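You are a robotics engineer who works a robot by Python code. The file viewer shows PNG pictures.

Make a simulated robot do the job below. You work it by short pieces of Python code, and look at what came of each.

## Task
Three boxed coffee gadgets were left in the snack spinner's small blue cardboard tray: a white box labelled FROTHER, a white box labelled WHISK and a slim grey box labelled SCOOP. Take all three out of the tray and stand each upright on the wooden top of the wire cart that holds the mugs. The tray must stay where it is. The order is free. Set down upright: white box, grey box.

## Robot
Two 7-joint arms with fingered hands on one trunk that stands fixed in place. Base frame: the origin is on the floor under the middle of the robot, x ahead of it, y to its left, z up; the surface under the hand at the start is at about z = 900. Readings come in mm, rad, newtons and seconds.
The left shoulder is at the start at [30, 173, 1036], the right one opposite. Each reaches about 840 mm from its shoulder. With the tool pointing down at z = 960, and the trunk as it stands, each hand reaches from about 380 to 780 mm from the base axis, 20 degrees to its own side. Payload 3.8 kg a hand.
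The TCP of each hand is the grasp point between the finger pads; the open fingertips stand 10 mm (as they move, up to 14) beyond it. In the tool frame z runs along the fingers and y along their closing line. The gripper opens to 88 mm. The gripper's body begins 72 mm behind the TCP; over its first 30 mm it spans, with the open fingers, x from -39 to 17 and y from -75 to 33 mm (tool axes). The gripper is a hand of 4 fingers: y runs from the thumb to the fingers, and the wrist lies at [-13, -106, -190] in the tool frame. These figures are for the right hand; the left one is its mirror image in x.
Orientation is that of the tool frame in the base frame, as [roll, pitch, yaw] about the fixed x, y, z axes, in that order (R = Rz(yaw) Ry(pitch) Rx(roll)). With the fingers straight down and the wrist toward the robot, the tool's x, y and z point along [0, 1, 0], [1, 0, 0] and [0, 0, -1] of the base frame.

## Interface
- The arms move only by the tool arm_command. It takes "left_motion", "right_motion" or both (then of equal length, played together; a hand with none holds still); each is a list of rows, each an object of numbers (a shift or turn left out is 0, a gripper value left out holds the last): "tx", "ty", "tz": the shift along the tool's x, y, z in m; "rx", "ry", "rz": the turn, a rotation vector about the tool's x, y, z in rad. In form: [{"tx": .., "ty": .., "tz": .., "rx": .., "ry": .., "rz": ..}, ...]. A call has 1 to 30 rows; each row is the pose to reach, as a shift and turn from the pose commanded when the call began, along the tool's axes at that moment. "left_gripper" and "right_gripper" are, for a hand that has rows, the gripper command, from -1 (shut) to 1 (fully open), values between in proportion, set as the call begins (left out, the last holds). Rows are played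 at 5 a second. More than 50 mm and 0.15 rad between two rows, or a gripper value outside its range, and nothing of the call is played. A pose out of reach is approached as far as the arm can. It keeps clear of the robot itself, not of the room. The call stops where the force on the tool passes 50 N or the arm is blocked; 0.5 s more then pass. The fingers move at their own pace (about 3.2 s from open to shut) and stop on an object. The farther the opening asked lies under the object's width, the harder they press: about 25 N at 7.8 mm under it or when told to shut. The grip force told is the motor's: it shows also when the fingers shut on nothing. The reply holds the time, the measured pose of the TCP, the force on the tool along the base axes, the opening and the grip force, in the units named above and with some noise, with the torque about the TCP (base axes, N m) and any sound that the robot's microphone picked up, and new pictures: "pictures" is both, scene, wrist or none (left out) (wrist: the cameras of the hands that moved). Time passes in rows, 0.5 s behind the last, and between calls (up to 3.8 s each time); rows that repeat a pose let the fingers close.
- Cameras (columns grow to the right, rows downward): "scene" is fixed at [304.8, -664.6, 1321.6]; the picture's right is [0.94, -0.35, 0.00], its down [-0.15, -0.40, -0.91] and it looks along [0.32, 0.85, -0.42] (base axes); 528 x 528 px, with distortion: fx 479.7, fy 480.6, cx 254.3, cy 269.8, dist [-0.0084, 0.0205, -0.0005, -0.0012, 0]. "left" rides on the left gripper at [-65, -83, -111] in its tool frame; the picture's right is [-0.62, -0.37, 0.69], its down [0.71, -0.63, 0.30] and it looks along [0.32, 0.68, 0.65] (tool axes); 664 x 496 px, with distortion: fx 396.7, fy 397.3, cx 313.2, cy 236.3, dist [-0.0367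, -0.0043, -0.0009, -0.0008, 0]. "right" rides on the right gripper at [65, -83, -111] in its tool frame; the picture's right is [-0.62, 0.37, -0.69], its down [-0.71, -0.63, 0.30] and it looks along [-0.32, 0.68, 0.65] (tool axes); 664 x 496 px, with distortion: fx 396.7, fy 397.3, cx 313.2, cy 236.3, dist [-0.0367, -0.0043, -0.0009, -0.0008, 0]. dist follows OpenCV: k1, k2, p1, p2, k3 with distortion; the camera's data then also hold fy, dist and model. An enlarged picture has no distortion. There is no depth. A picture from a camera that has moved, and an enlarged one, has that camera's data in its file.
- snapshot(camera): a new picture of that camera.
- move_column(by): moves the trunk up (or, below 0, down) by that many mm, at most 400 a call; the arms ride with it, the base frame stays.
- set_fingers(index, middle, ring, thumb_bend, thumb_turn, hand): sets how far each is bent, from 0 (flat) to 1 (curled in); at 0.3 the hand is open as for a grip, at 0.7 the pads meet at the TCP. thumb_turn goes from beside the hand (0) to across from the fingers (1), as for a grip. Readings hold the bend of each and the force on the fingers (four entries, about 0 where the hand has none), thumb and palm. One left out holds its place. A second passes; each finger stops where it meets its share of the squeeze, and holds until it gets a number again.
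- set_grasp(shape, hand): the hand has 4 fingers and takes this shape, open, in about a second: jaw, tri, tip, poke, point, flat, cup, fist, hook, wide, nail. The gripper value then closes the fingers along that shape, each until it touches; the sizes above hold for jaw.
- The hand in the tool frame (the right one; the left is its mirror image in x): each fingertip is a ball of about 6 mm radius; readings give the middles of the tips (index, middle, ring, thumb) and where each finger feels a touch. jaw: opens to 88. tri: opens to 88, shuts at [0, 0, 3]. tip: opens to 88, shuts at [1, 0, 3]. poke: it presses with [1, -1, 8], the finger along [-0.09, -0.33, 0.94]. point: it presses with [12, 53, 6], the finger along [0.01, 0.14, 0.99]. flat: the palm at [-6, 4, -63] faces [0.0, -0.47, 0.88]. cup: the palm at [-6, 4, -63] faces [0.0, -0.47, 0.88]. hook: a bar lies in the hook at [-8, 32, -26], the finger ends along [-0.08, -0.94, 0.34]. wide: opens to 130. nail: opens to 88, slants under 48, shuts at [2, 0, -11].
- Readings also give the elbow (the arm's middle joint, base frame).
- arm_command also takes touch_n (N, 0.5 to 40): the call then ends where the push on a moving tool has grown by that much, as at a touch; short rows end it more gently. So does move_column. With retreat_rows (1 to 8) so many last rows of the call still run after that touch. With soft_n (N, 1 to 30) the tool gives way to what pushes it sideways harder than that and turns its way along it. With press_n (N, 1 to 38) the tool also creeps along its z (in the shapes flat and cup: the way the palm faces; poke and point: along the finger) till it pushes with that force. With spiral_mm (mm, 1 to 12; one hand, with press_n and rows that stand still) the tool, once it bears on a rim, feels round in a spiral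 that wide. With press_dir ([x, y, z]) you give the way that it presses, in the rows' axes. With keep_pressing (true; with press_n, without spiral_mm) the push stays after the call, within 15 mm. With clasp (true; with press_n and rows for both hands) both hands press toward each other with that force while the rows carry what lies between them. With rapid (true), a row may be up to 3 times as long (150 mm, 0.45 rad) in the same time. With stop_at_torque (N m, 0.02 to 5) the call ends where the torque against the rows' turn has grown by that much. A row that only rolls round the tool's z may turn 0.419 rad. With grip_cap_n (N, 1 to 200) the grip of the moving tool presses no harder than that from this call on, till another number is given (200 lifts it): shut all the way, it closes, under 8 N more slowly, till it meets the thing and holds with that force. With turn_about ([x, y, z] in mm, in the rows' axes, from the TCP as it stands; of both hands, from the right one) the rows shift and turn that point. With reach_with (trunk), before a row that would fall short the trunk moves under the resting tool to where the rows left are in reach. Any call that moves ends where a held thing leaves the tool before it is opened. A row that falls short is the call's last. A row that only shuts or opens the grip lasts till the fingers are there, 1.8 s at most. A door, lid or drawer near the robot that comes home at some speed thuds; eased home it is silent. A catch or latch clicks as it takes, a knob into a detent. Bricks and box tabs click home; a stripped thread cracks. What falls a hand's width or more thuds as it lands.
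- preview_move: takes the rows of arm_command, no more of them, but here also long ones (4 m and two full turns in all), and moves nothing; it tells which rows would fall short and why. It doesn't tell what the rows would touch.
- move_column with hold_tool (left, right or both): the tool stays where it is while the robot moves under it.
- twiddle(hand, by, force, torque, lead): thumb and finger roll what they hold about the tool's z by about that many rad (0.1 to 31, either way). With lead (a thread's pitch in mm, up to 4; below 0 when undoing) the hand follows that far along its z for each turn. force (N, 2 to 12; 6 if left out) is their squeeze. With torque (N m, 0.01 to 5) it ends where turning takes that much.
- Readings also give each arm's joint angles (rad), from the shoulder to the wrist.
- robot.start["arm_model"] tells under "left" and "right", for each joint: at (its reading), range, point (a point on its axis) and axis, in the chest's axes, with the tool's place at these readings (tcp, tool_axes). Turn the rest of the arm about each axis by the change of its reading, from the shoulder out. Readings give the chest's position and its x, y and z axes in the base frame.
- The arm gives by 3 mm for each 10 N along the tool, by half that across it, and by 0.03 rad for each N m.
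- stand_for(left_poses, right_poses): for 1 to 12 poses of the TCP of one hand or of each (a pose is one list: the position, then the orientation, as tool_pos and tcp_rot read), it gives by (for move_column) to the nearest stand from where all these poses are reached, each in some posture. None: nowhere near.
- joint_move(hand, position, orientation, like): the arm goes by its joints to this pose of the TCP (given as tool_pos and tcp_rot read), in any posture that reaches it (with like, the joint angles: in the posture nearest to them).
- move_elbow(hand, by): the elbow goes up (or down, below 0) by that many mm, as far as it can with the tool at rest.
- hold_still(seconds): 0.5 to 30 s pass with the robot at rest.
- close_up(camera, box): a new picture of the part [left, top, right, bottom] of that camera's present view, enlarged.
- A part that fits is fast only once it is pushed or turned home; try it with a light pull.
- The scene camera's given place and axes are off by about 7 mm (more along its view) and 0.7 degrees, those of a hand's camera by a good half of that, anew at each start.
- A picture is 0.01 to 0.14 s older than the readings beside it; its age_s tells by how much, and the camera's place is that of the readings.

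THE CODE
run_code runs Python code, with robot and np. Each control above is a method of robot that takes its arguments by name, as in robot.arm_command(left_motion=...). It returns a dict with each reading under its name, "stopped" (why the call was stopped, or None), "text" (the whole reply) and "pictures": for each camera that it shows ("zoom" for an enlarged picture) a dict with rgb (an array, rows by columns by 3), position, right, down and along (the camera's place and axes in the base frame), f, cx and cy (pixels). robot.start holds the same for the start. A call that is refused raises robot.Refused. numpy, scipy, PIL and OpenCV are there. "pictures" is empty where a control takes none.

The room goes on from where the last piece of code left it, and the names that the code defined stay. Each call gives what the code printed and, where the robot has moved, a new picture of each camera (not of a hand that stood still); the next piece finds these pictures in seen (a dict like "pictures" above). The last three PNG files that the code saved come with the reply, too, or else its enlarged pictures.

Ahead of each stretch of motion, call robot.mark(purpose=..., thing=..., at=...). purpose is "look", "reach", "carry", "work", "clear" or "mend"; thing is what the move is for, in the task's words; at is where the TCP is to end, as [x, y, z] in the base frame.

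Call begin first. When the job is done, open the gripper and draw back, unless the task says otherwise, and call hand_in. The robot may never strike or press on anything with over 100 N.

Request:
begin()

```text
The code runs in /workdir/runs/start0.
time_s: 0.0
left_tool_pos: [402.6, 437.8, 1194.1]
left_tcp_rot: [3.141, 0.002, 1.571]
left_ft_force: [-0.5, 0.4, -0.9]
left_ft_torque: [-0.06, 0.0, -0.02]
left_finger_gap: 87.6
left_gripper_force: 0.0
left_shape: jaw
left_bend: [0.3, 0.3, 0.3, 0.3, 0.97]
left_finger forces: [0.0, 0.0, 0.0, 0.1, 0.1, 0.0]
left_fingertips: [[-4.8, 49.1, 1.7], [9.2, 50.5, 3.3], [22.7, 49.8, -0.3], [0.6, -49.2, 0.9]]
left_joint angles: [0.44, -0.056, -0.042, 1.412, 0.038, 1.063, -0.607]
left_elbow: [45.8, 292.8, 1336.4]
right_tool_pos: [594.4, -24.6, 1145.8]
right_tcp_rot: [-3.141, -0.001, 1.569]
right_ft_force: [-0.2, -0.2, 0.6]
right_ft_torque: [0.02, -0.01, -0.04]
right_finger_gap: 87.8
right_gripper_force: 0.1
right_shape: jaw
right_bend: [0.3, 0.3, 0.3, 0.3, 0.97]
right_finger forces: [0.0, 0.0, 0.0, 0.0, 0.1, 0.1]
right_fingertips: [[4.8, 48.8, 2.1], [-9.1, 49.9, 3.4], [-22.9, 49.8, -0.4], [-0.4, -50.1, 1.4]]
right_joint angles: [-0.7, 0.635, -0.426, 1.119, -0.335, 0.948, 0.428]
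right_elbow: [204.9, -134.4, 1307.8]
trunk travel left (down, up): [-43.0, 547.0]
chest position: [0.1, -1.8, 1036.6]
chest axes: [[1.0, 0.0, -0.0002], [0.0, 1.0, -0.0001], [0.0002, 0.0001, 1.0]]
at 0 s; pictures: scene, right, left
```

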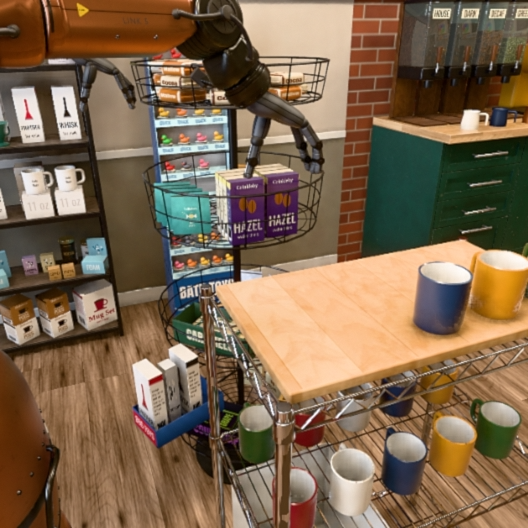

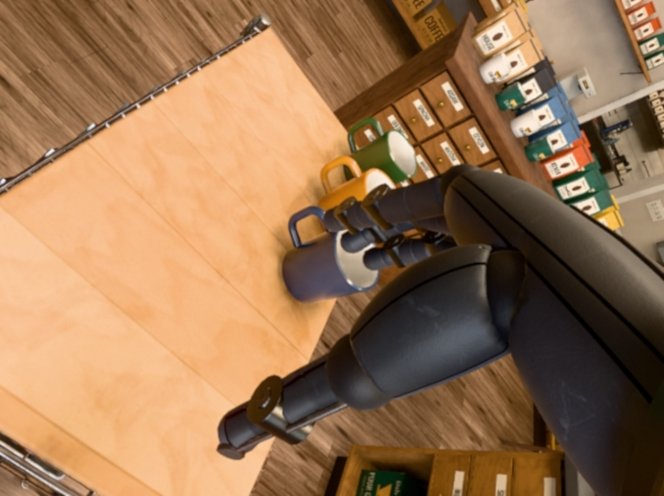

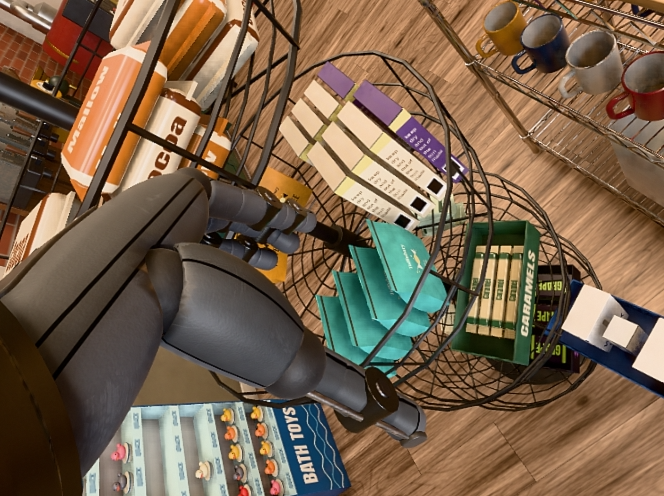

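```python
import json
s=robot.start
print(s.keys())
print(json.dumps(s['arm_model'],default=lambda o: np.asarray(o).tolist()))
for k,p in s['pictures'].items():
    print(k,{a:(np.round(b,4).tolist() if not isinstance(b,str) else b) for a,b in p.items() if a!='rgb'})
z1=robot.close_up(camera='scene',box=[120,330,240,450])
z2=robot.close_up(camera='left',box=[520,260,664,410])
for z in (z1,z2):
    p=z['pictures']['zoom']; print({a:(np.round(b,4).tolist() if not isinstance(b,str) else b) for a,b in p.items() if a!='rgb'},p['rgb'].shape)
```

```text
dict_keys(['stopped', 'text', 'time_s', 'left_tool_pos', 'left_tcp_rot', 'left_ft_force', 'left_ft_torque', 'left_finger_gap', 'left_gripper_force', 'left_shape', 'left_bend', 'left_finger forces', 'left_fingertips', 'left_joint angles', 'left_elbow', 'right_tool_pos', 'right_tcp_rot', 'right_ft_force', 'right_ft_torque', 'right_finger_gap', 'right_gripper_force', 'right_shape', 'right_bend', 'right_finger forces', 'right_fingertips', 'right_joint angles', 'right_elbow', 'trunk travel left (down, up)', 'chest position', 'chest axes', 'pictures', 'arm_model'])
{"left": {"at": [0.43982, -0.05533, -0.04171, 1.41232, 0.0391, 1.06325, -0.60668], "range": [[-2.25147, 2.25147], [-1.46608, 2.05949], [-2.56563, 2.56563], [0.03491, 2.56563], [-2.86234, 2.86234], [-2.00713, 2.00713], [-3.00197, 3.00197]], "point": [[29.8, 119.1, -148.3], [29.8, 173.3, 0.3], [24.9, 204.3, 91.8], [45.0, 292.6, 301.5], [120.7, 348.8, 339.5], [295.9, 449.6, 348.4], [338.1, 449.6, 292.5]], "axis": [[-0.0002, 0.3428, 0.9394], [-0.4257, 0.85, -0.3103], [0.0503, -0.3202, -0.946], [-0.463, 0.8319, -0.3061], [-0.8659, -0.4982, -0.0443], [-0.4552, 0.8217, -0.343], [-0.602, -0.0001, 0.7985]], "slides": [false, false, false, false, false, false, false], "tcp": [401.9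, 437.0, 158.7], "tool_axes": [[0.0, 1.0, 0.0002], [1.0, 0.0, 0.0002], [0.0002, 0.0002, -1.0]]}, "right": {"at": [-0.70075, 0.63582, -0.42516, 1.11823, -0.33423, 0.94824, 0.42691], "range": [[-2.25147, 2.25147], [-1.46608, 2.05949], [-2.56563, 2.56563], [0.03491, 2.56563], [-2.86234, 2.86234], [-2.00713, 2.00713], [-3.00197, 3.00197]], "point": [[29.8, -119.3, -148.3], [29.8, -173.6, 0.3], [73.6, -165.5, 86.1], [205.3, -134.8, 270.2], [296.7, -105.2, 303.6], [487.2, -37.2, 299.5], [529.4, -37.2, 243.6]], "axis": [[0.0002, 0.343, -0.9393], [-0.6448, 0.718, 0.262], [0.4537, 0.0836, 0.8873], [-0.3337, 0.9391, 0.0821], [0.9415, 0.3364, -0.0204], [-0.3306, 0.9102, -0.2493], [0.6021, 0.0, -0.7985]], "slides": [false, false, false, false, false, false, false], "tcp": [593.2, -24.6, 109.7], "tool_axes": [[0.0, 1.0, 0.0], [1.0, 0.0, 0.0003], [0.0003, 0.0, -1.0]]}}
scene {'position': [304.8, -664.6, 1321.6], 'right': [0.9358, -0.3526, 0.0], 'down': [-0.1494, -0.3964, -0.9059], 'along': [0.3194, 0.8477, -0.4236], 'f': 479.7, 'cx': 254.3, 'cy': 269.8, 'fy': 480.6, 'dist': [-0.0084, 0.0205, -0.0005, -0.0012, 0.0], 'model': 'radial', 'age_s': 0.047}
right {'position': [511.6, 40.4, 1256.1], 'right': [0.3677, -0.6196, 0.6934], 'down': [-0.631, -0.714, -0.3034], 'along': [0.6831, -0.326, -0.6536], 'f': 396.7, 'cx': 313.2, 'cy': 236.3, 'fy': 397.3, 'dist': [-0.0367, -0.0043, -0.0009, -0.0008, 0.0], 'model': 'radial', 'age_s': 0.032}
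left {'position': [319.3, 373.0, 1304.2], 'right': [-0.3687, -0.6199, -0.6927], 'down': [-0.6302, 0.7144, -0.3039], 'along': [0.6833, 0.3244, -0.6542], 'f': 396.7, 'cx': 313.2, 'cy': 236.3, 'fy': 397.3, 'dist': [-0.0367, -0.0043, -0.0009, -0.0008, 0.0], 'model': 'radial', 'age_s': 0.042}
{'position': [304.8, -664.6, 1321.6], 'right': [0.9358, -0.3526, 0.0], 'down': [-0.1494, -0.3964, -0.9059], 'along': [0.3194, 0.8477, -0.4236], 'f': 2110.2, 'cx': 590.6, 'cy': -264.5, 'age_s': 0.047} (528, 528, 3)
{'position': [319.3, 373.0, 1304.2], 'right': [-0.3687, -0.6199, -0.6927], 'down': [-0.6302, 0.7144, -0.3039], 'along': [0.6833, 0.3244, -0.6542], 'f': 1247.8, 'cx': -514.5, 'cy': -75.8, 'age_s': 0.042} (498, 664, 3)
at 0 s; pictures: 002_zoom.png, 003_zoom.png
```

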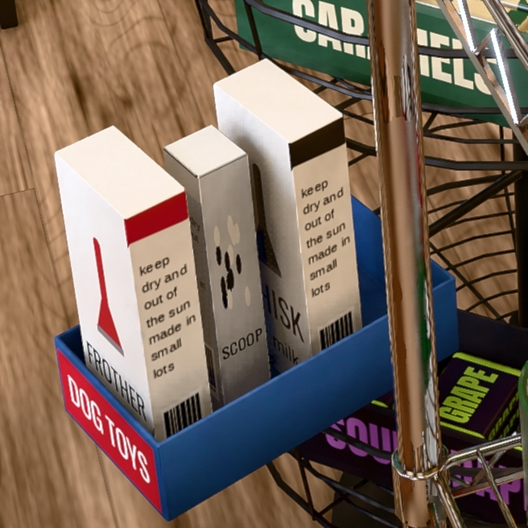

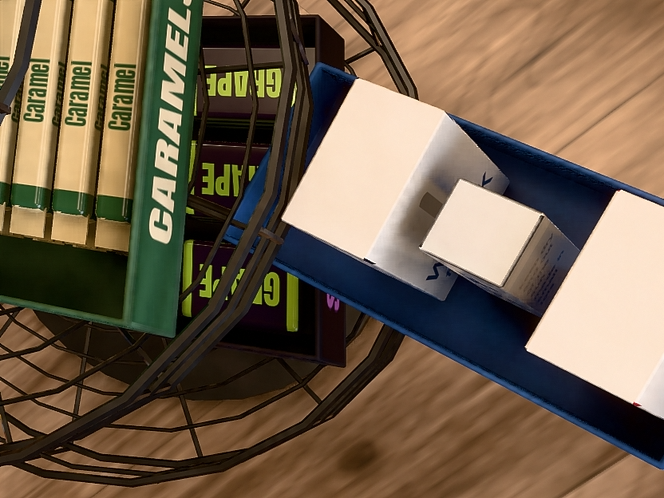

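```python
import cv2
from scipy.spatial.transform import Rotation as Rot
from PIL import Image
np.set_printoptions(precision=1,suppress=True,linewidth=160)
def ray(p,u,v):
    fx=p['f'];fy=p.get('fy',fx)
    if p.get('dist') is not None:
        K=np.array([[fx,0,p['cx']],[0,fy,p['cy']],[0,0,1]])
        x,y=cv2.undistortPoints(np.array([[[u,v]]],float),K,np.array(p['dist']))[0,0]
    else: x=(u-p['cx'])/fx;y=(v-p['cy'])/fy
    d=x*np.array(p['right'])+y*np.array(p['down'])+np.array(p['along'])
    return np.array(p['position'],float),d/np.linalg.norm(d)
def tri(*obs):
    A=np.zeros((3,3));b=np.zeros(3);rs=[]
    for p,uv in obs:
        o,d=ray(p,*uv);M=np.eye(3)-np.outer(d,d);A+=M;b+=M@o;rs.append((o,M))
    X=np.linalg.solve(A,b)
    return X,max(np.linalg.norm(M@(X-o)) for o,M in rs)
def onz(p,uv,z):
    o,d=ray(p,*uv);return o+d*(z-o[2])/d[2]
def proj(p,X):
    X=np.atleast_2d(X)-np.array(p['position']);c=X@np.array([p['right'],p['down'],p['along']]).T
    fx=p['f'];fy=p.get('fy',fx)
    K=np.array([[fx,0,p['cx']],[0,fy,p['cy']],[0,0,1]])
    return cv2.projectPoints(c.astype(float),np.zeros(3),np.zeros(3),K,np.array(p.get('dist') if p.get('dist') is not None else [0,0,0,0,0],float))[0][:,0]
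S1=z1['pictures']['zoom'];L1=z2['pictures']['zoom']
S0=s['pictures']['scene'];L0=s['pictures']['left'];R0=s['pictures']['right']
pairs={'W-+':((214,84),(364,259)),'W++':((266,59),(282,220)),'W+-':((343,116),(357,79)),'W--':((289,143),(446,111)),
'S-+':((164,147),(502,287)),'S++':((211,125),(419,247)),'S+-':((246,153),(459,179)),'S--':((198,177),(543,213)),
'F-+':((55,153),(636,402)),'F++':((112,126),(526,348)),'F+-':((186,189),(617,190)),'T+-':((456,276),(319,62))}
for k,(a,b) in pairs.items():
    print(k,*tri((S1,a),(L1,b)))
z3=robot.close_up(camera='scene',box=[190,200,528,440])
z4=robot.close_up(camera='scene',box=[110,40,350,280])
z5=robot.close_up(camera='scene',box=[110,240,350,480])
```

```text
W-+ [468.7 419.7 586.2] 0.039385807940483325
W++ [503.2 433.2 587.4] 0.7064079096751954
W+- [532.9 360.8 585.2] 1.0001076313472794
W-- [497.5 346.3 585.1] 0.22433114860799952
S-+ [431.3 388.2 570.8] 0.06975157992436322
S++ [462.1 399.6 571.3] 0.43245944345665444
S+- [475.3 365.2 570.8] 0.17438704426848123
S-- [444.9 353.1 570.2] 0.31779218422102035
F-+ [370.1 386.5 583.8] 1.3088181084809256
F++ [405.2 400.  585. ] 1.2953437707719833
F+- [434.  327.2 582.9] 0.2963394797305475
T+- [598.1 364.9 442.5] 3.430187963848885
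at 0 s; pictures: 004_zoom.png, 005_zoom.png, 006_zoom.png
```

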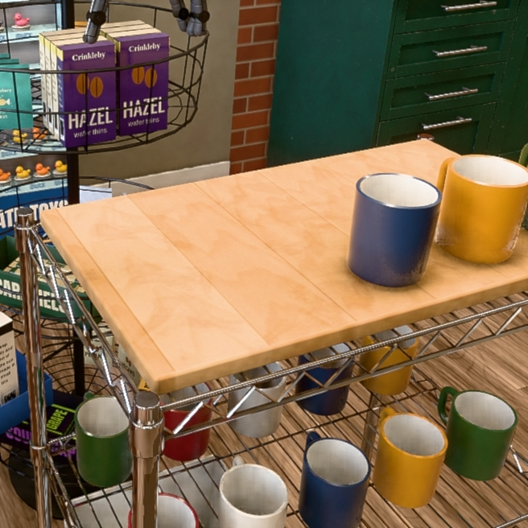

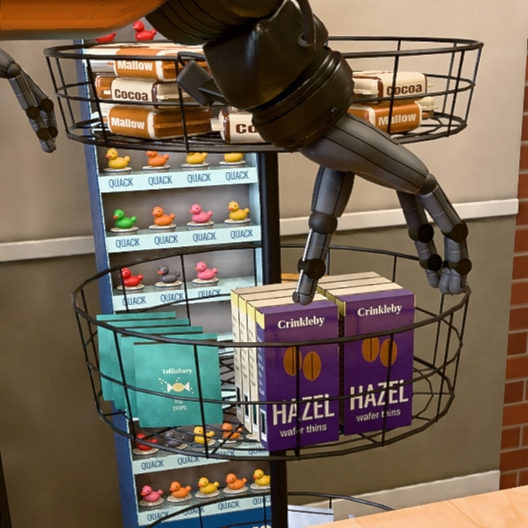

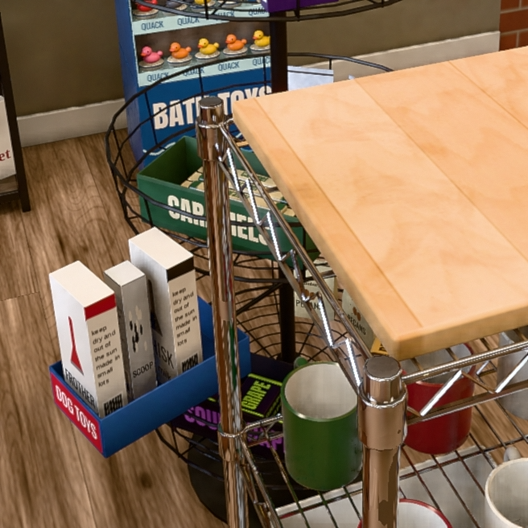

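```python
S3=z3['pictures']['zoom'];S4=z4['pictures']['zoom'];S5=z5['pictures']['zoom']
z6=robot.close_up(camera='left',box=[330,160,664,420]);L6=z6['pictures']['zoom']
z7=robot.close_up(camera='left',box=[230,0,564,250]);L7=z7['pictures']['zoom']
z8=robot.close_up(camera='scene',box=[145,250,265,370]);S8=z8['pictures']['zoom']
def save(p,name,sc=2,pts=None,lines=None):
    im=cv2.resize(np.array(p['rgb']).astype(np.uint8),None,fx=sc,fy=sc,interpolation=cv2.INTER_CUBIC)
    if lines is not None:
        for L,c in lines:
            uv=(proj(p,L)+0.5)*sc-0.5
            dep=(np.array(L)-p['position'])@np.array(p['along'])
            for i in range(len(uv)-1):
                if dep[i]>20 and dep[i+1]>20 and np.abs(uv[i:i+2]).max()<5000: cv2.line(im,tuple(int(round(a)) for a in uv[i]),tuple(int(round(a)) for a in uv[i+1]),c,1,cv2.LINE_AA)
    if pts is not None:
        for uv in (proj(p,pts)+0.5)*sc-0.5:
            if np.abs(uv).max()<5000: cv2.circle(im,tuple(int(round(a)) for a in uv),3,(0,255,0),-1)
    Image.fromarray(im).save(name)
save(L6,'a.png');save(L0,'b.png');save(S8,'c.png')
```

```text
at 0 s; pictures: a.png, b.png, c.png
```

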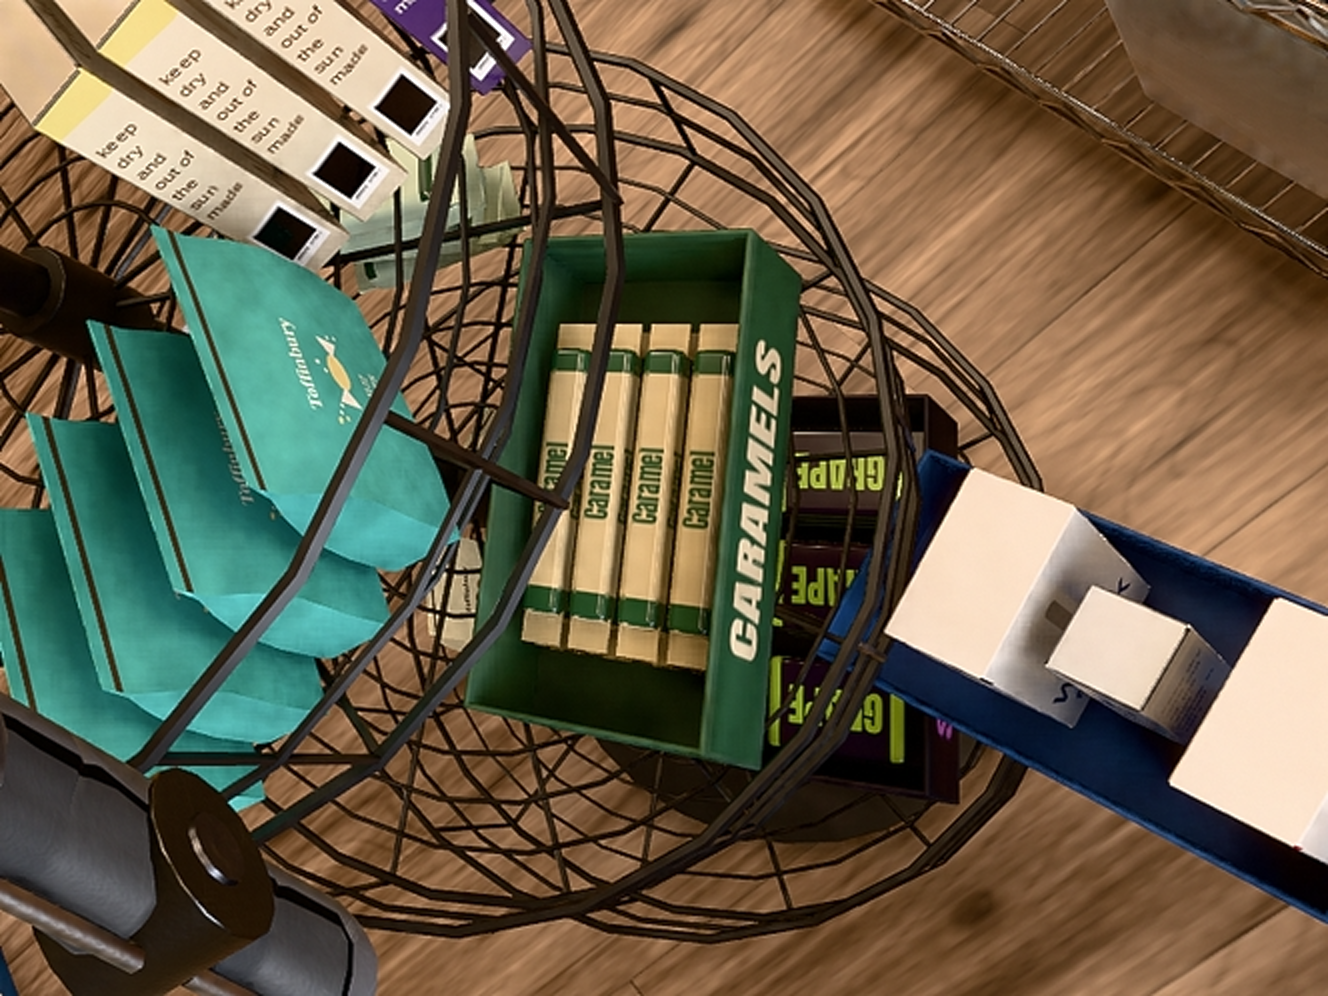

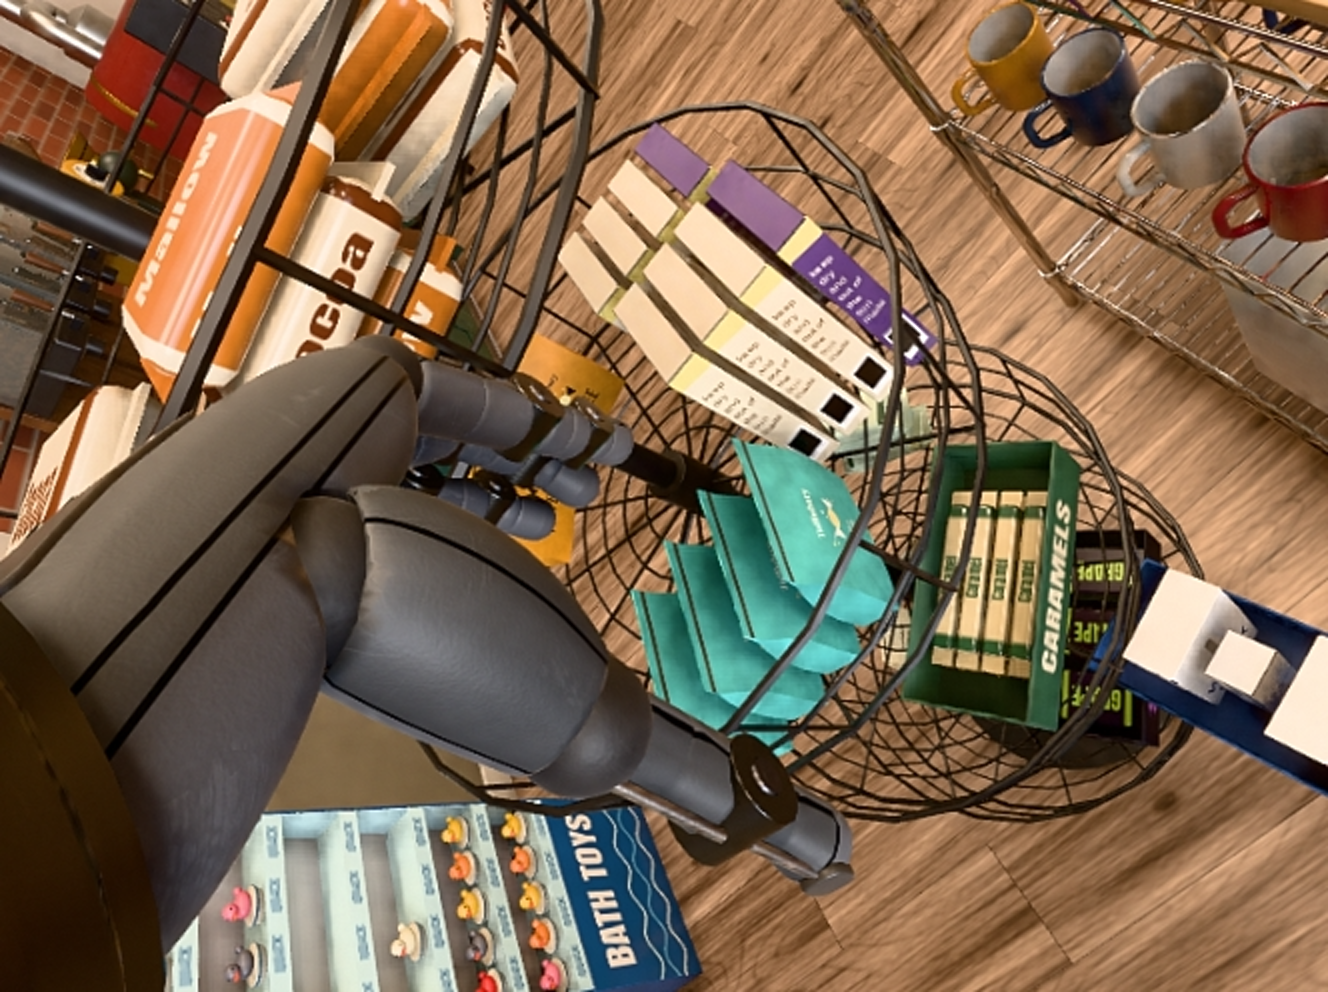

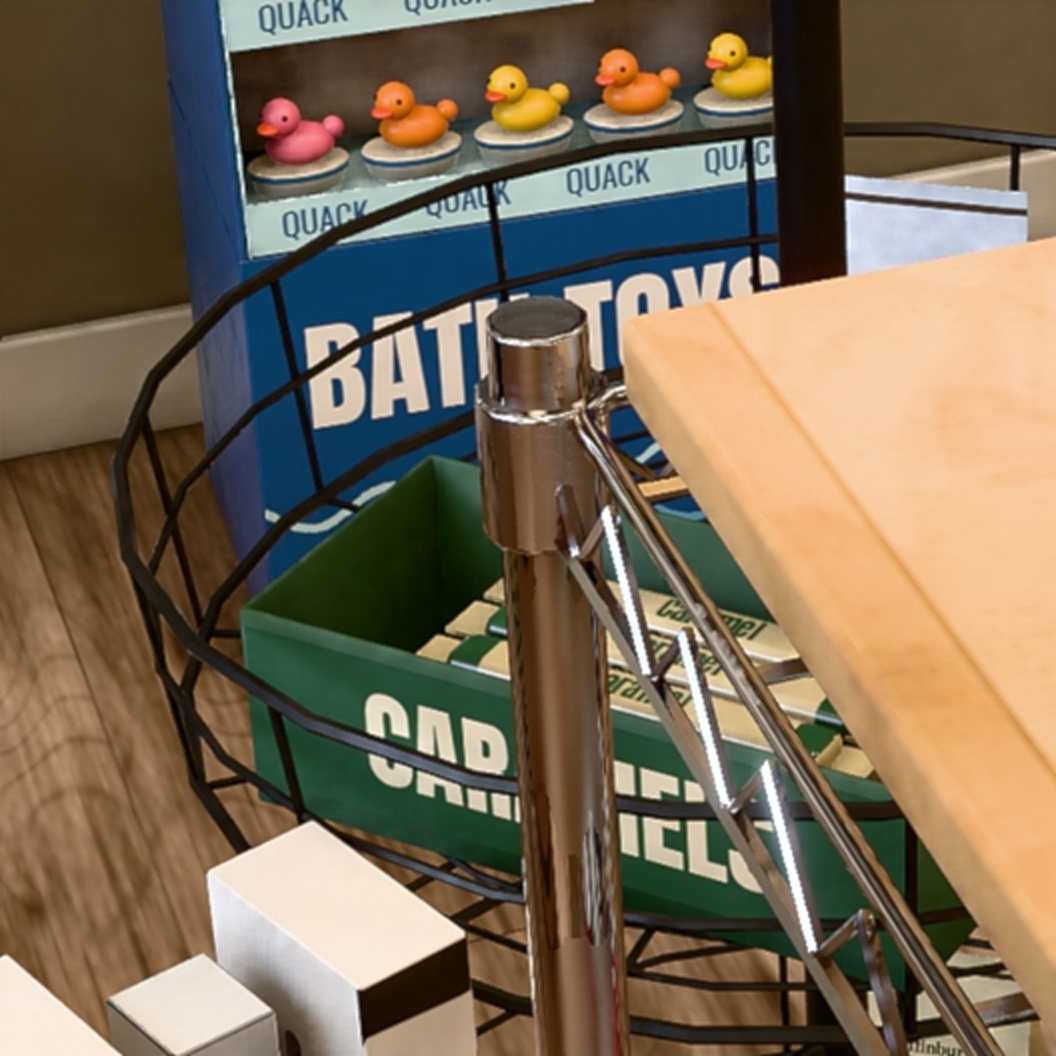

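```python
from scipy.optimize import least_squares
def h(pts): return [((u+.5)/2-.5,(v+.5)/2-.5) for u,v in pts]
def fitc(obs,x0):
    def r(x):
        out=[]
        t=np.linspace(0,2*np.pi,1500)
        C=np.c_[x[0]+x[3]*np.cos(t),x[1]+x[3]*np.sin(t),x[2]+0*t]
        for p,pts in obs:
            for uv in pts:
                o,d=ray(p,*uv);D=C-o;out.append(np.linalg.norm(D-np.outer(D@d,d),axis=1).min())
        return out
    q=least_squares(r,x0,diff_step=1e-3,loss='soft_l1');return q.x,np.round(q.fun,1)
print(fitc([(S8,h([(118,470),(150,385),(230,298),(340,235),(490,175),(690,135),(930,128),(130,560),(190,640),(280,705),(450,770),(660,806),(900,806)])),(L6,h([(805,195),(870,320),(905,470),(880,640),(800,760),(700,850),(600,900),(470,935)]))],[650,520,700,200]))
print(fitc([(S4,[(73,295),(100,323),(160,340),(260,346),(386,335),(450,310),(470,290),(100,272),(200,252),(330,247)]),(L0,h([(745,105),(810,125),(860,175),(892,260),(897,350),(870,510),(815,615),(735,725),(660,120),(590,155)]))],[650,520,980,200]))
print(fitc([(S4,[(44,57),(100,60),(400,54),(482,44),(400,38)]),(L0,h([(345,0),(260,245),(170,415)]))],[650,520,1250,200]))
print(fitc([(S4,[(68,137),(130,147),(250,151),(390,141),(467,123)]),(L0,h([(595,20),(590,100),(560,220),(510,360)]))],[650,520,1150,190]))
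for k,uv in {'nearleft':(157,381),'farleft':(40,211),'farright':(424,138),'edge':(528,276),'post1':(25,210),'post2':(146,398),'bluemug':(386,270)}.items(): print(k,onz(S3,uv,900))
for k,uv in {'c':(272,28),'e':(0,196),'e2':(240,495),'e3':(335,303),'e4':(0,430),'e5':(100,495),'post':(262,21)}.items(): print(k,onz(R0,uv,900))
# tray and box heights
def onplane(p,uv,P,n):
    o,d=ray(p,*uv);n=np.array(n,float);return o+d*((np.array(P)-o)@n)/(d@n)
for z in (430,440,450):
  print(z,[onz(S1,uv,z) for uv in [(55,337),(160,444),(456,276)]],[onz(L1,uv,z) for uv in [(319,62),(224,238),(660,466),(660,203)]])
```

```text
(array([700.4, 539.2, 634.8, 231.5]), array([1.7, 1.5, 0.4, 0.5, 3.6, 5.9, 7.7, 0.4, 0.2, 1. , 0.9, 1.1, 1.3, 5.4, 4.7, 0.8, 4.6, 1.5, 0.2, 2.1, 0.6]))
(array([ 696.6,  548.1, 1014.6,  232.5]), array([ 0.2,  1.2,  1.5,  1.1,  1.5,  0.5, 13.5,  3.9,  3.5,  8.3,  2.1,  0.4,  1.2,  0.7,  0.4,  0.6,  2.4,  2.2,  5.7,  5.6]))
(array([ 643.2,  485.1, 1287.6,  260.2]), array([1. , 2.3, 1. , 3.7, 5.7, 1.1, 1.4, 0.7]))
(array([ 695.1,  535.5, 1204.9,  232.7]), array([0.7, 0.8, 0.6, 4.2, 0.5, 3.7, 0.5, 1. , 2.1]))
nearleft [ 529.4 -206.6  900. ]
farleft [526.8 135.7 900. ]
farright [1150.9  165.1  900. ]
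edge [ 966.7 -191.7  900. ]
post1 [510.1 144.9 900. ]
post2 [ 511.9 -222.9  900. ]
bluemug [ 834.3 -128.9  900. ]
c [1127.7  113.9  900. ]
e [647.3 115.4 900. ]
e2 [ 582.  -206.8  900. ]
e3 [ 830.7 -216.2  900. ]
e4 [527.6  -6.3 900. ]
e5 [527.4 -92.4 900. ]
post [1116.1  130.2  900. ]
430 [array([356.2, 413.2, 430. ]), array([400.7, 299. , 430. ]), array([605.9, 380.7, 430. ])] [array([598.5, 364.8, 430. ]), array([554.3, 478.1, 430. ]), array([357.4, 404.1, 430. ]), array([443.6, 309.7, 430. ])]
440 [array([355.6, 401.1, 440. ]), array([399.6, 288.2, 440. ]), array([602.6, 369. , 440. ])] [array([595.3, 364.9, 440. ]), array([551.6, 476.9, 440. ]), array([356.9, 403.7, 440. ]), array([442.2, 310.4, 440. ])]
450 [array([355., 389., 450.]), array([398.6, 277.4, 450. ]), array([599.2, 357.3, 450. ])] [array([592.1, 365. , 450. ]), array([548.9, 475.7, 450. ]), array([356.5, 403.4, 450. ]), array([440.8, 311.2, 450. ])]
at 0 s; pictures: none, as the robot has not moved
```

```python
print(tri((S3,(424,138)),(R0,(272,28))))
R9=robot.close_up(camera='right',box=[200,0,440,180])['pictures']['zoom']
R10=robot.close_up(camera='right',box=[220,170,460,350])['pictures']['zoom']
S11=robot.close_up(camera='scene',box=[400,220,528,348])['pictures']['zoom']
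save(R9,'a.png');save(R10,'b.png');save(S11,'c.png')
```

```text
(array([1091.5,  109. ,  925.4]), np.float64(3.8201776380789862))
at 0 s; pictures: a.png, b.png, c.png
```

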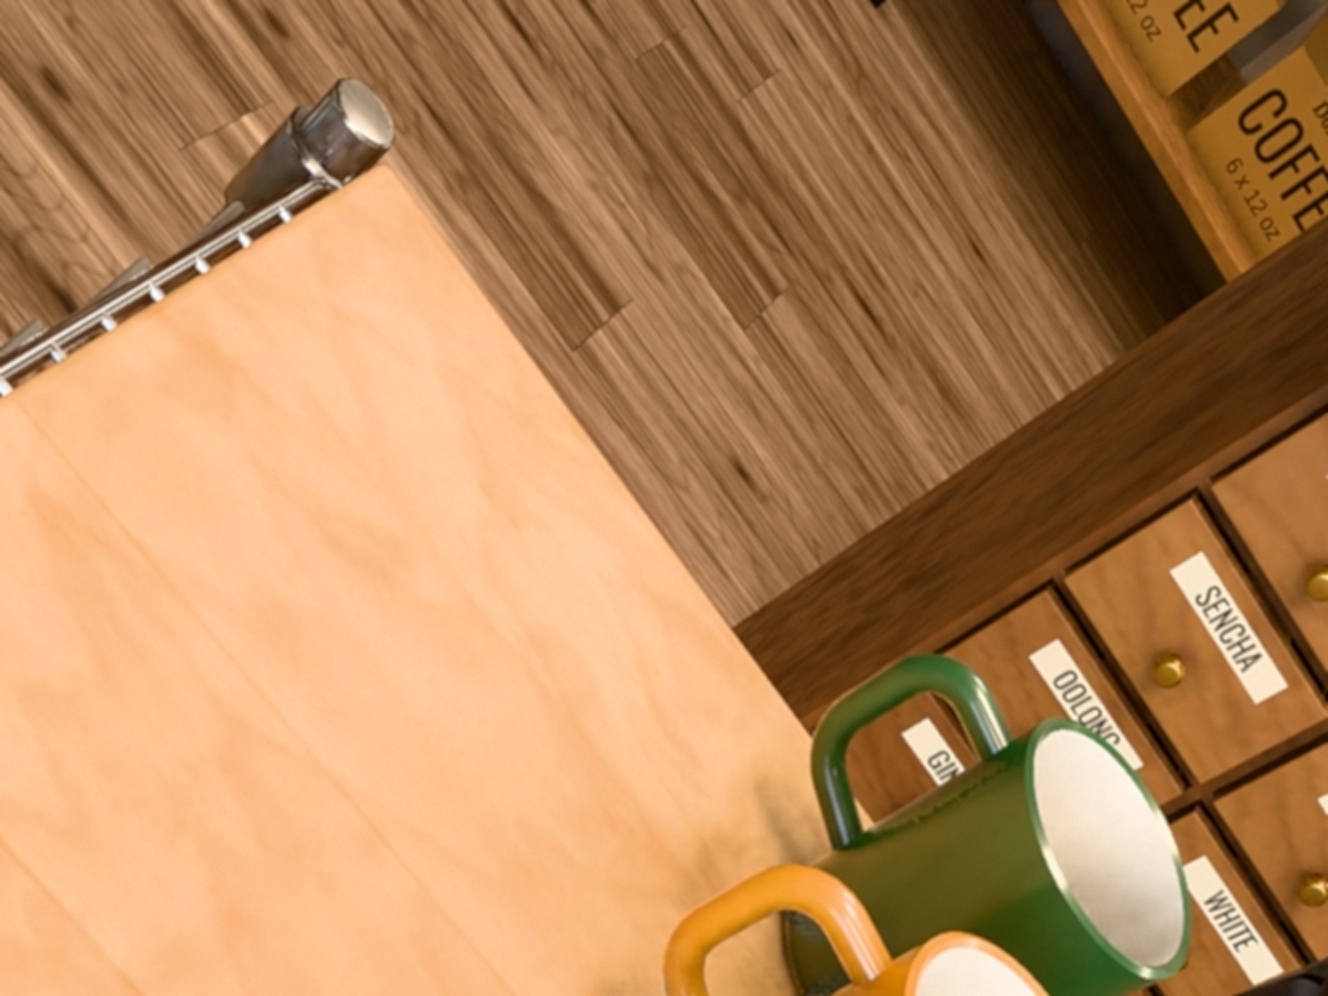

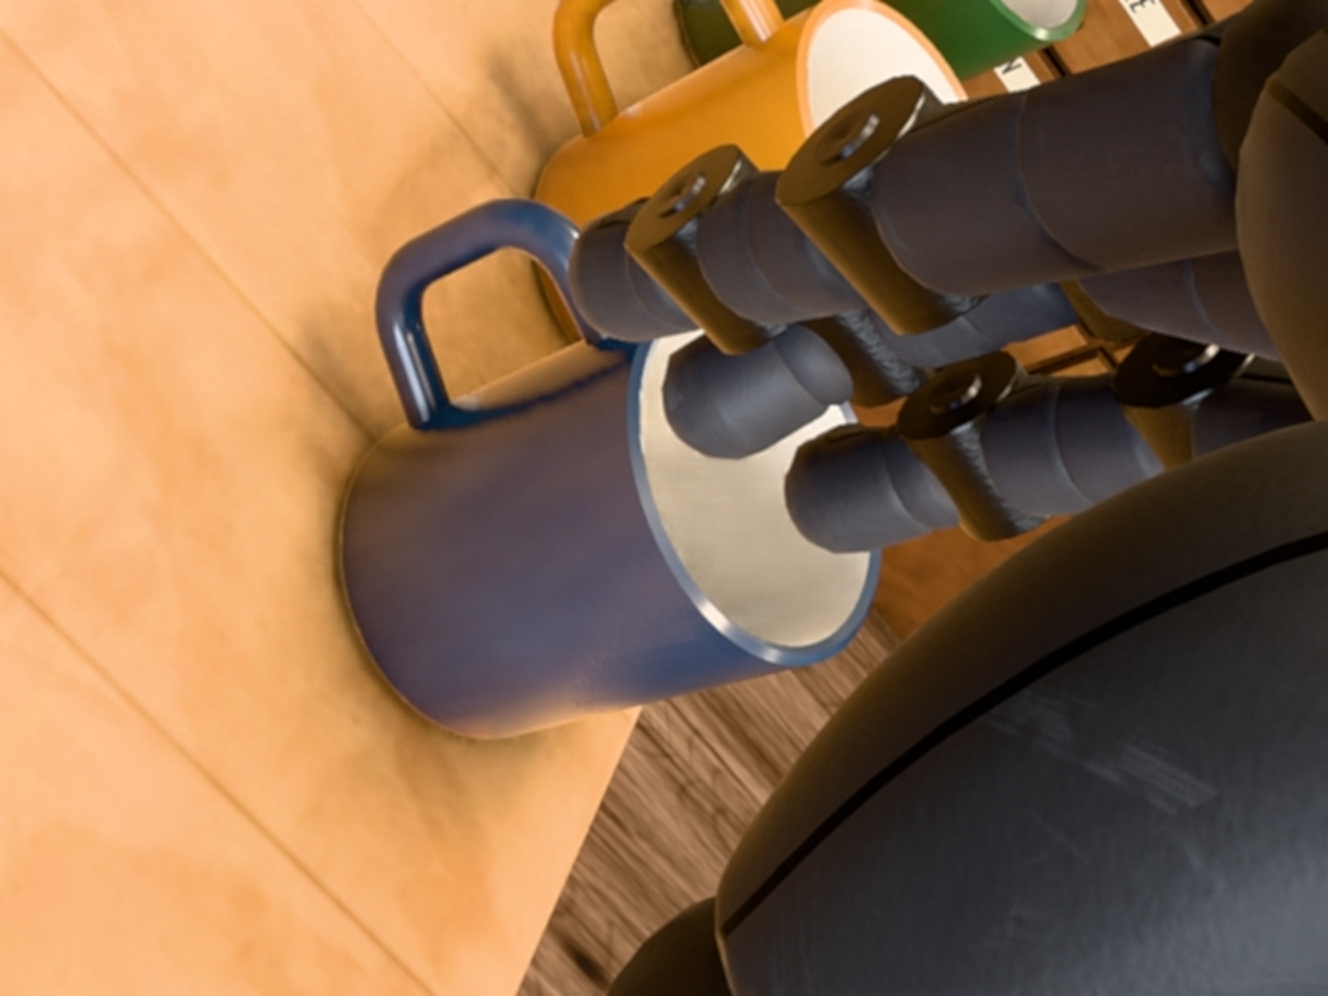

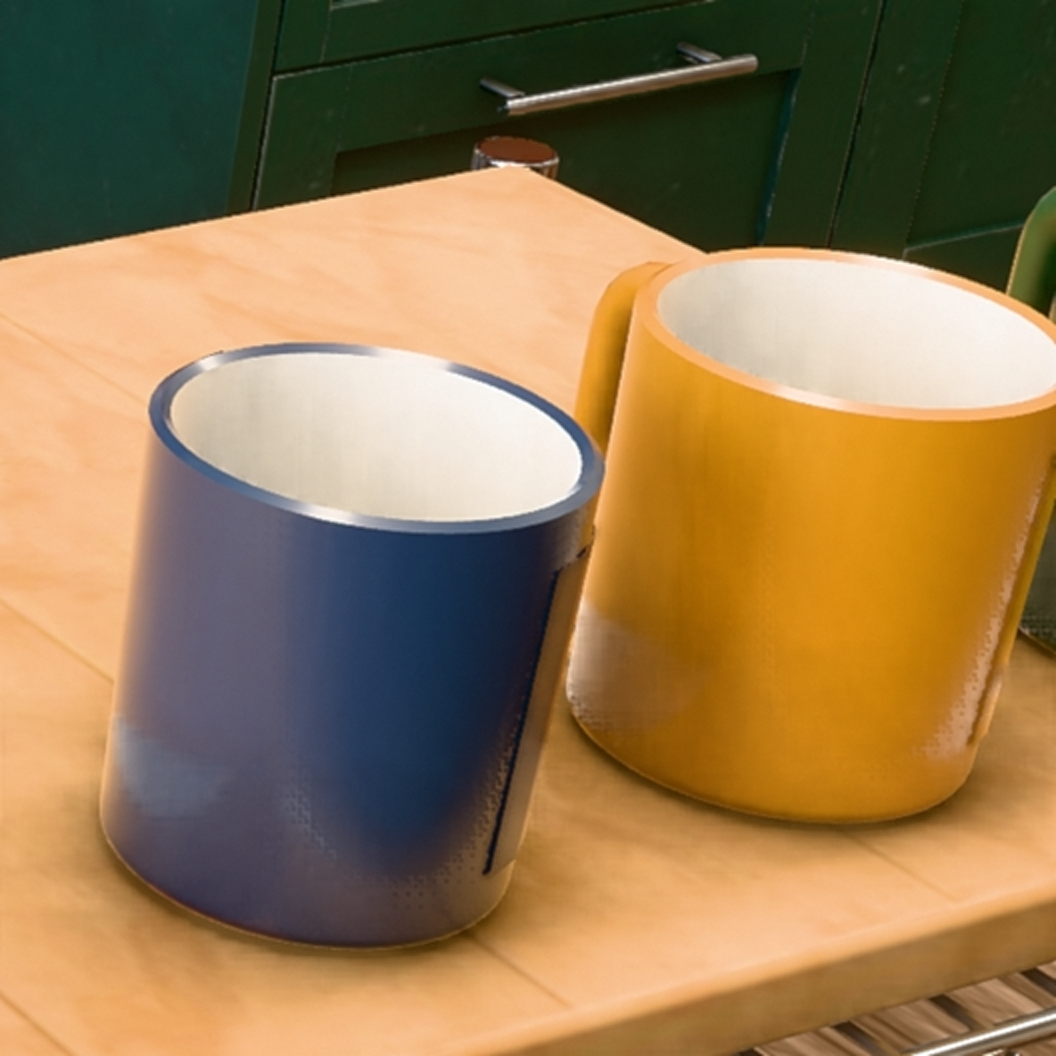

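```python
S12=robot.close_up(camera='scene',box=[225,80,335,190])['pictures']['zoom']
S13=robot.close_up(camera='scene',box=[0,0,170,170])['pictures']['zoom']
S14=robot.close_up(camera='scene',box=[140,0,340,200])['pictures']['zoom']
def pose(r,hand='left'):
    return np.array(r[hand+'_tool_pos'],float),Rot.from_euler('xyz',r[hand+'_tcp_rot']).as_matrix()
def tips(r,hand='left'):
    p,R=pose(r,hand);return p+np.array(r[hand+'_fingertips'])@R.T
p,R=pose(s,'right')
lines=[]
for y in range(-60,70,20): lines.append((np.array([p+R@[0,y,z] for z in (0,-100)]),(0,255,255)))
for z in range(0,-110,-20): lines.append((np.array([p+R@[0,y,z] for y in (-60,60)]),(0,255,255)))
save(S12,'a.png',pts=tips(s,'right'),lines=lines);save(S13,'b.png',pts=tips(s));save(S14,'c.png',pts=np.array([p+R@[-13,-106,-190],p+R@[65,-83,-111]]))
```

```text
at 0 s; pictures: a.png, b.png, c.png
```

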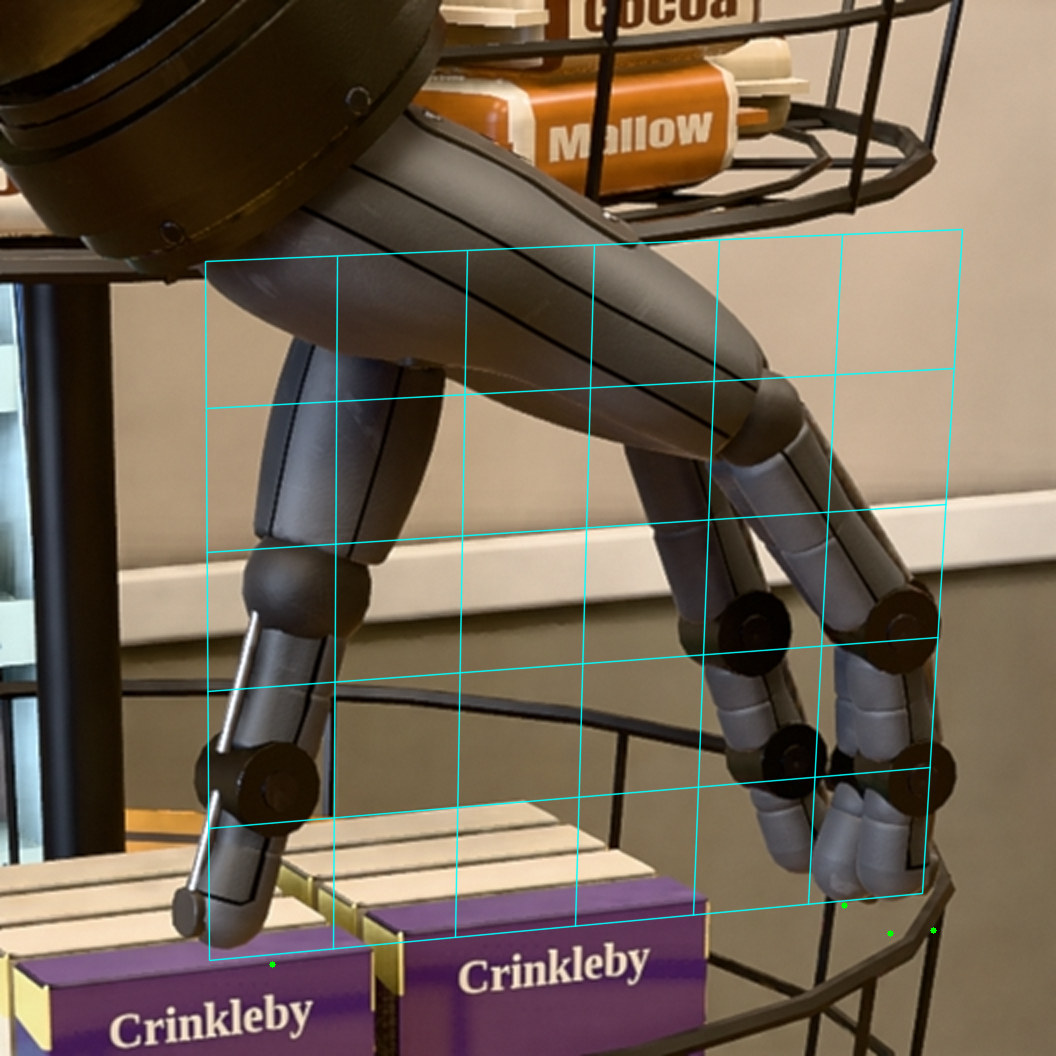

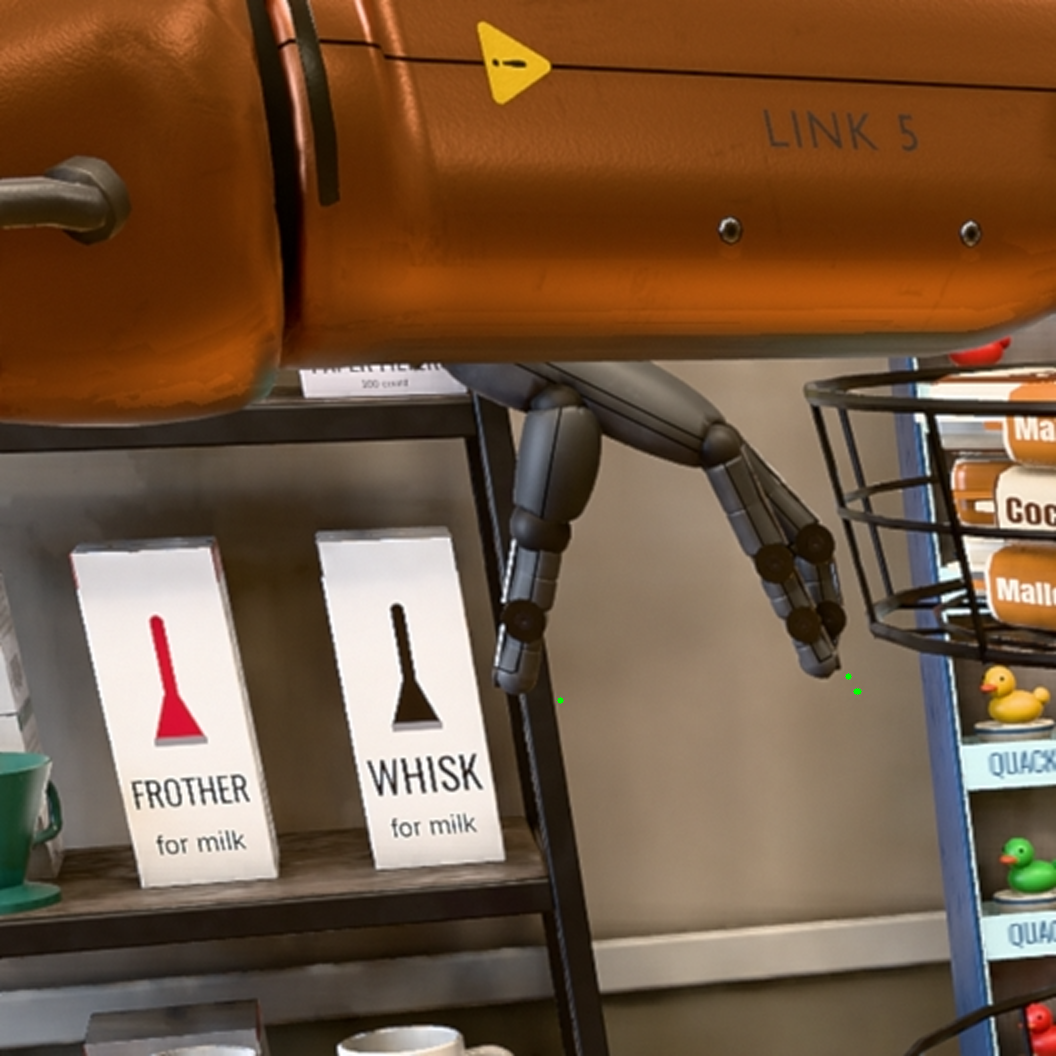

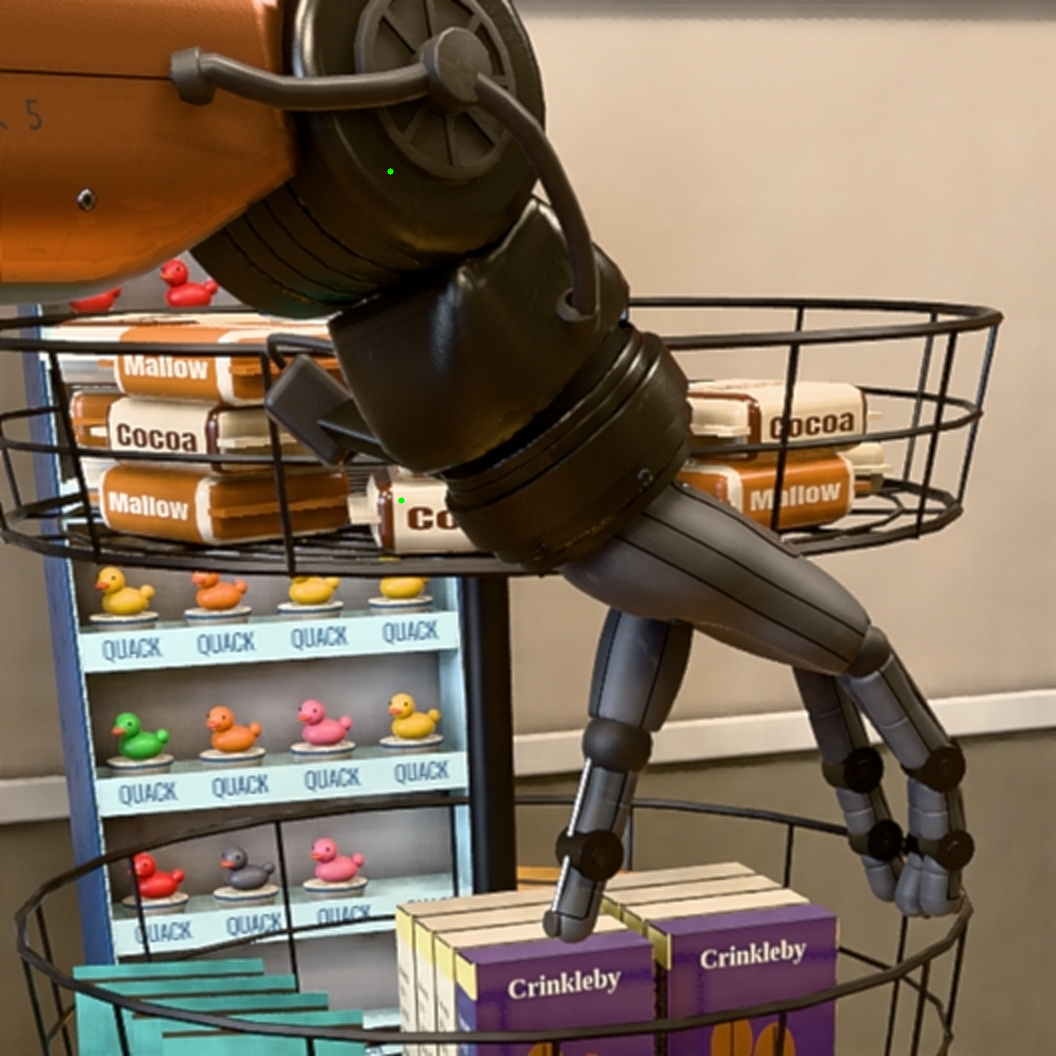

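```python
L15=robot.close_up(camera='left',box=[220,190,340,280])['pictures']['zoom']
L16=robot.close_up(camera='left',box=[340,370,460,460])['pictures']['zoom']
save(L15,'a.png',sc=1,pts=tips(s));save(L16,'b.png',sc=1,pts=tips(s));save(S1,'c.png')
print(proj(L15,tips(s)),proj(L16,tips(s)))
```

```text
[[ 412.8  176.7]
 [ 323.2  290.5]
 [ 203.4  393.5]
 [ 960.9 1358.6]] [[-236.6 -788.7]
 [-322.7 -679.3]
 [-437.8 -580.4]
 [ 290.1  346.9]]
at 0 s; pictures: a.png, b.png, c.png
```

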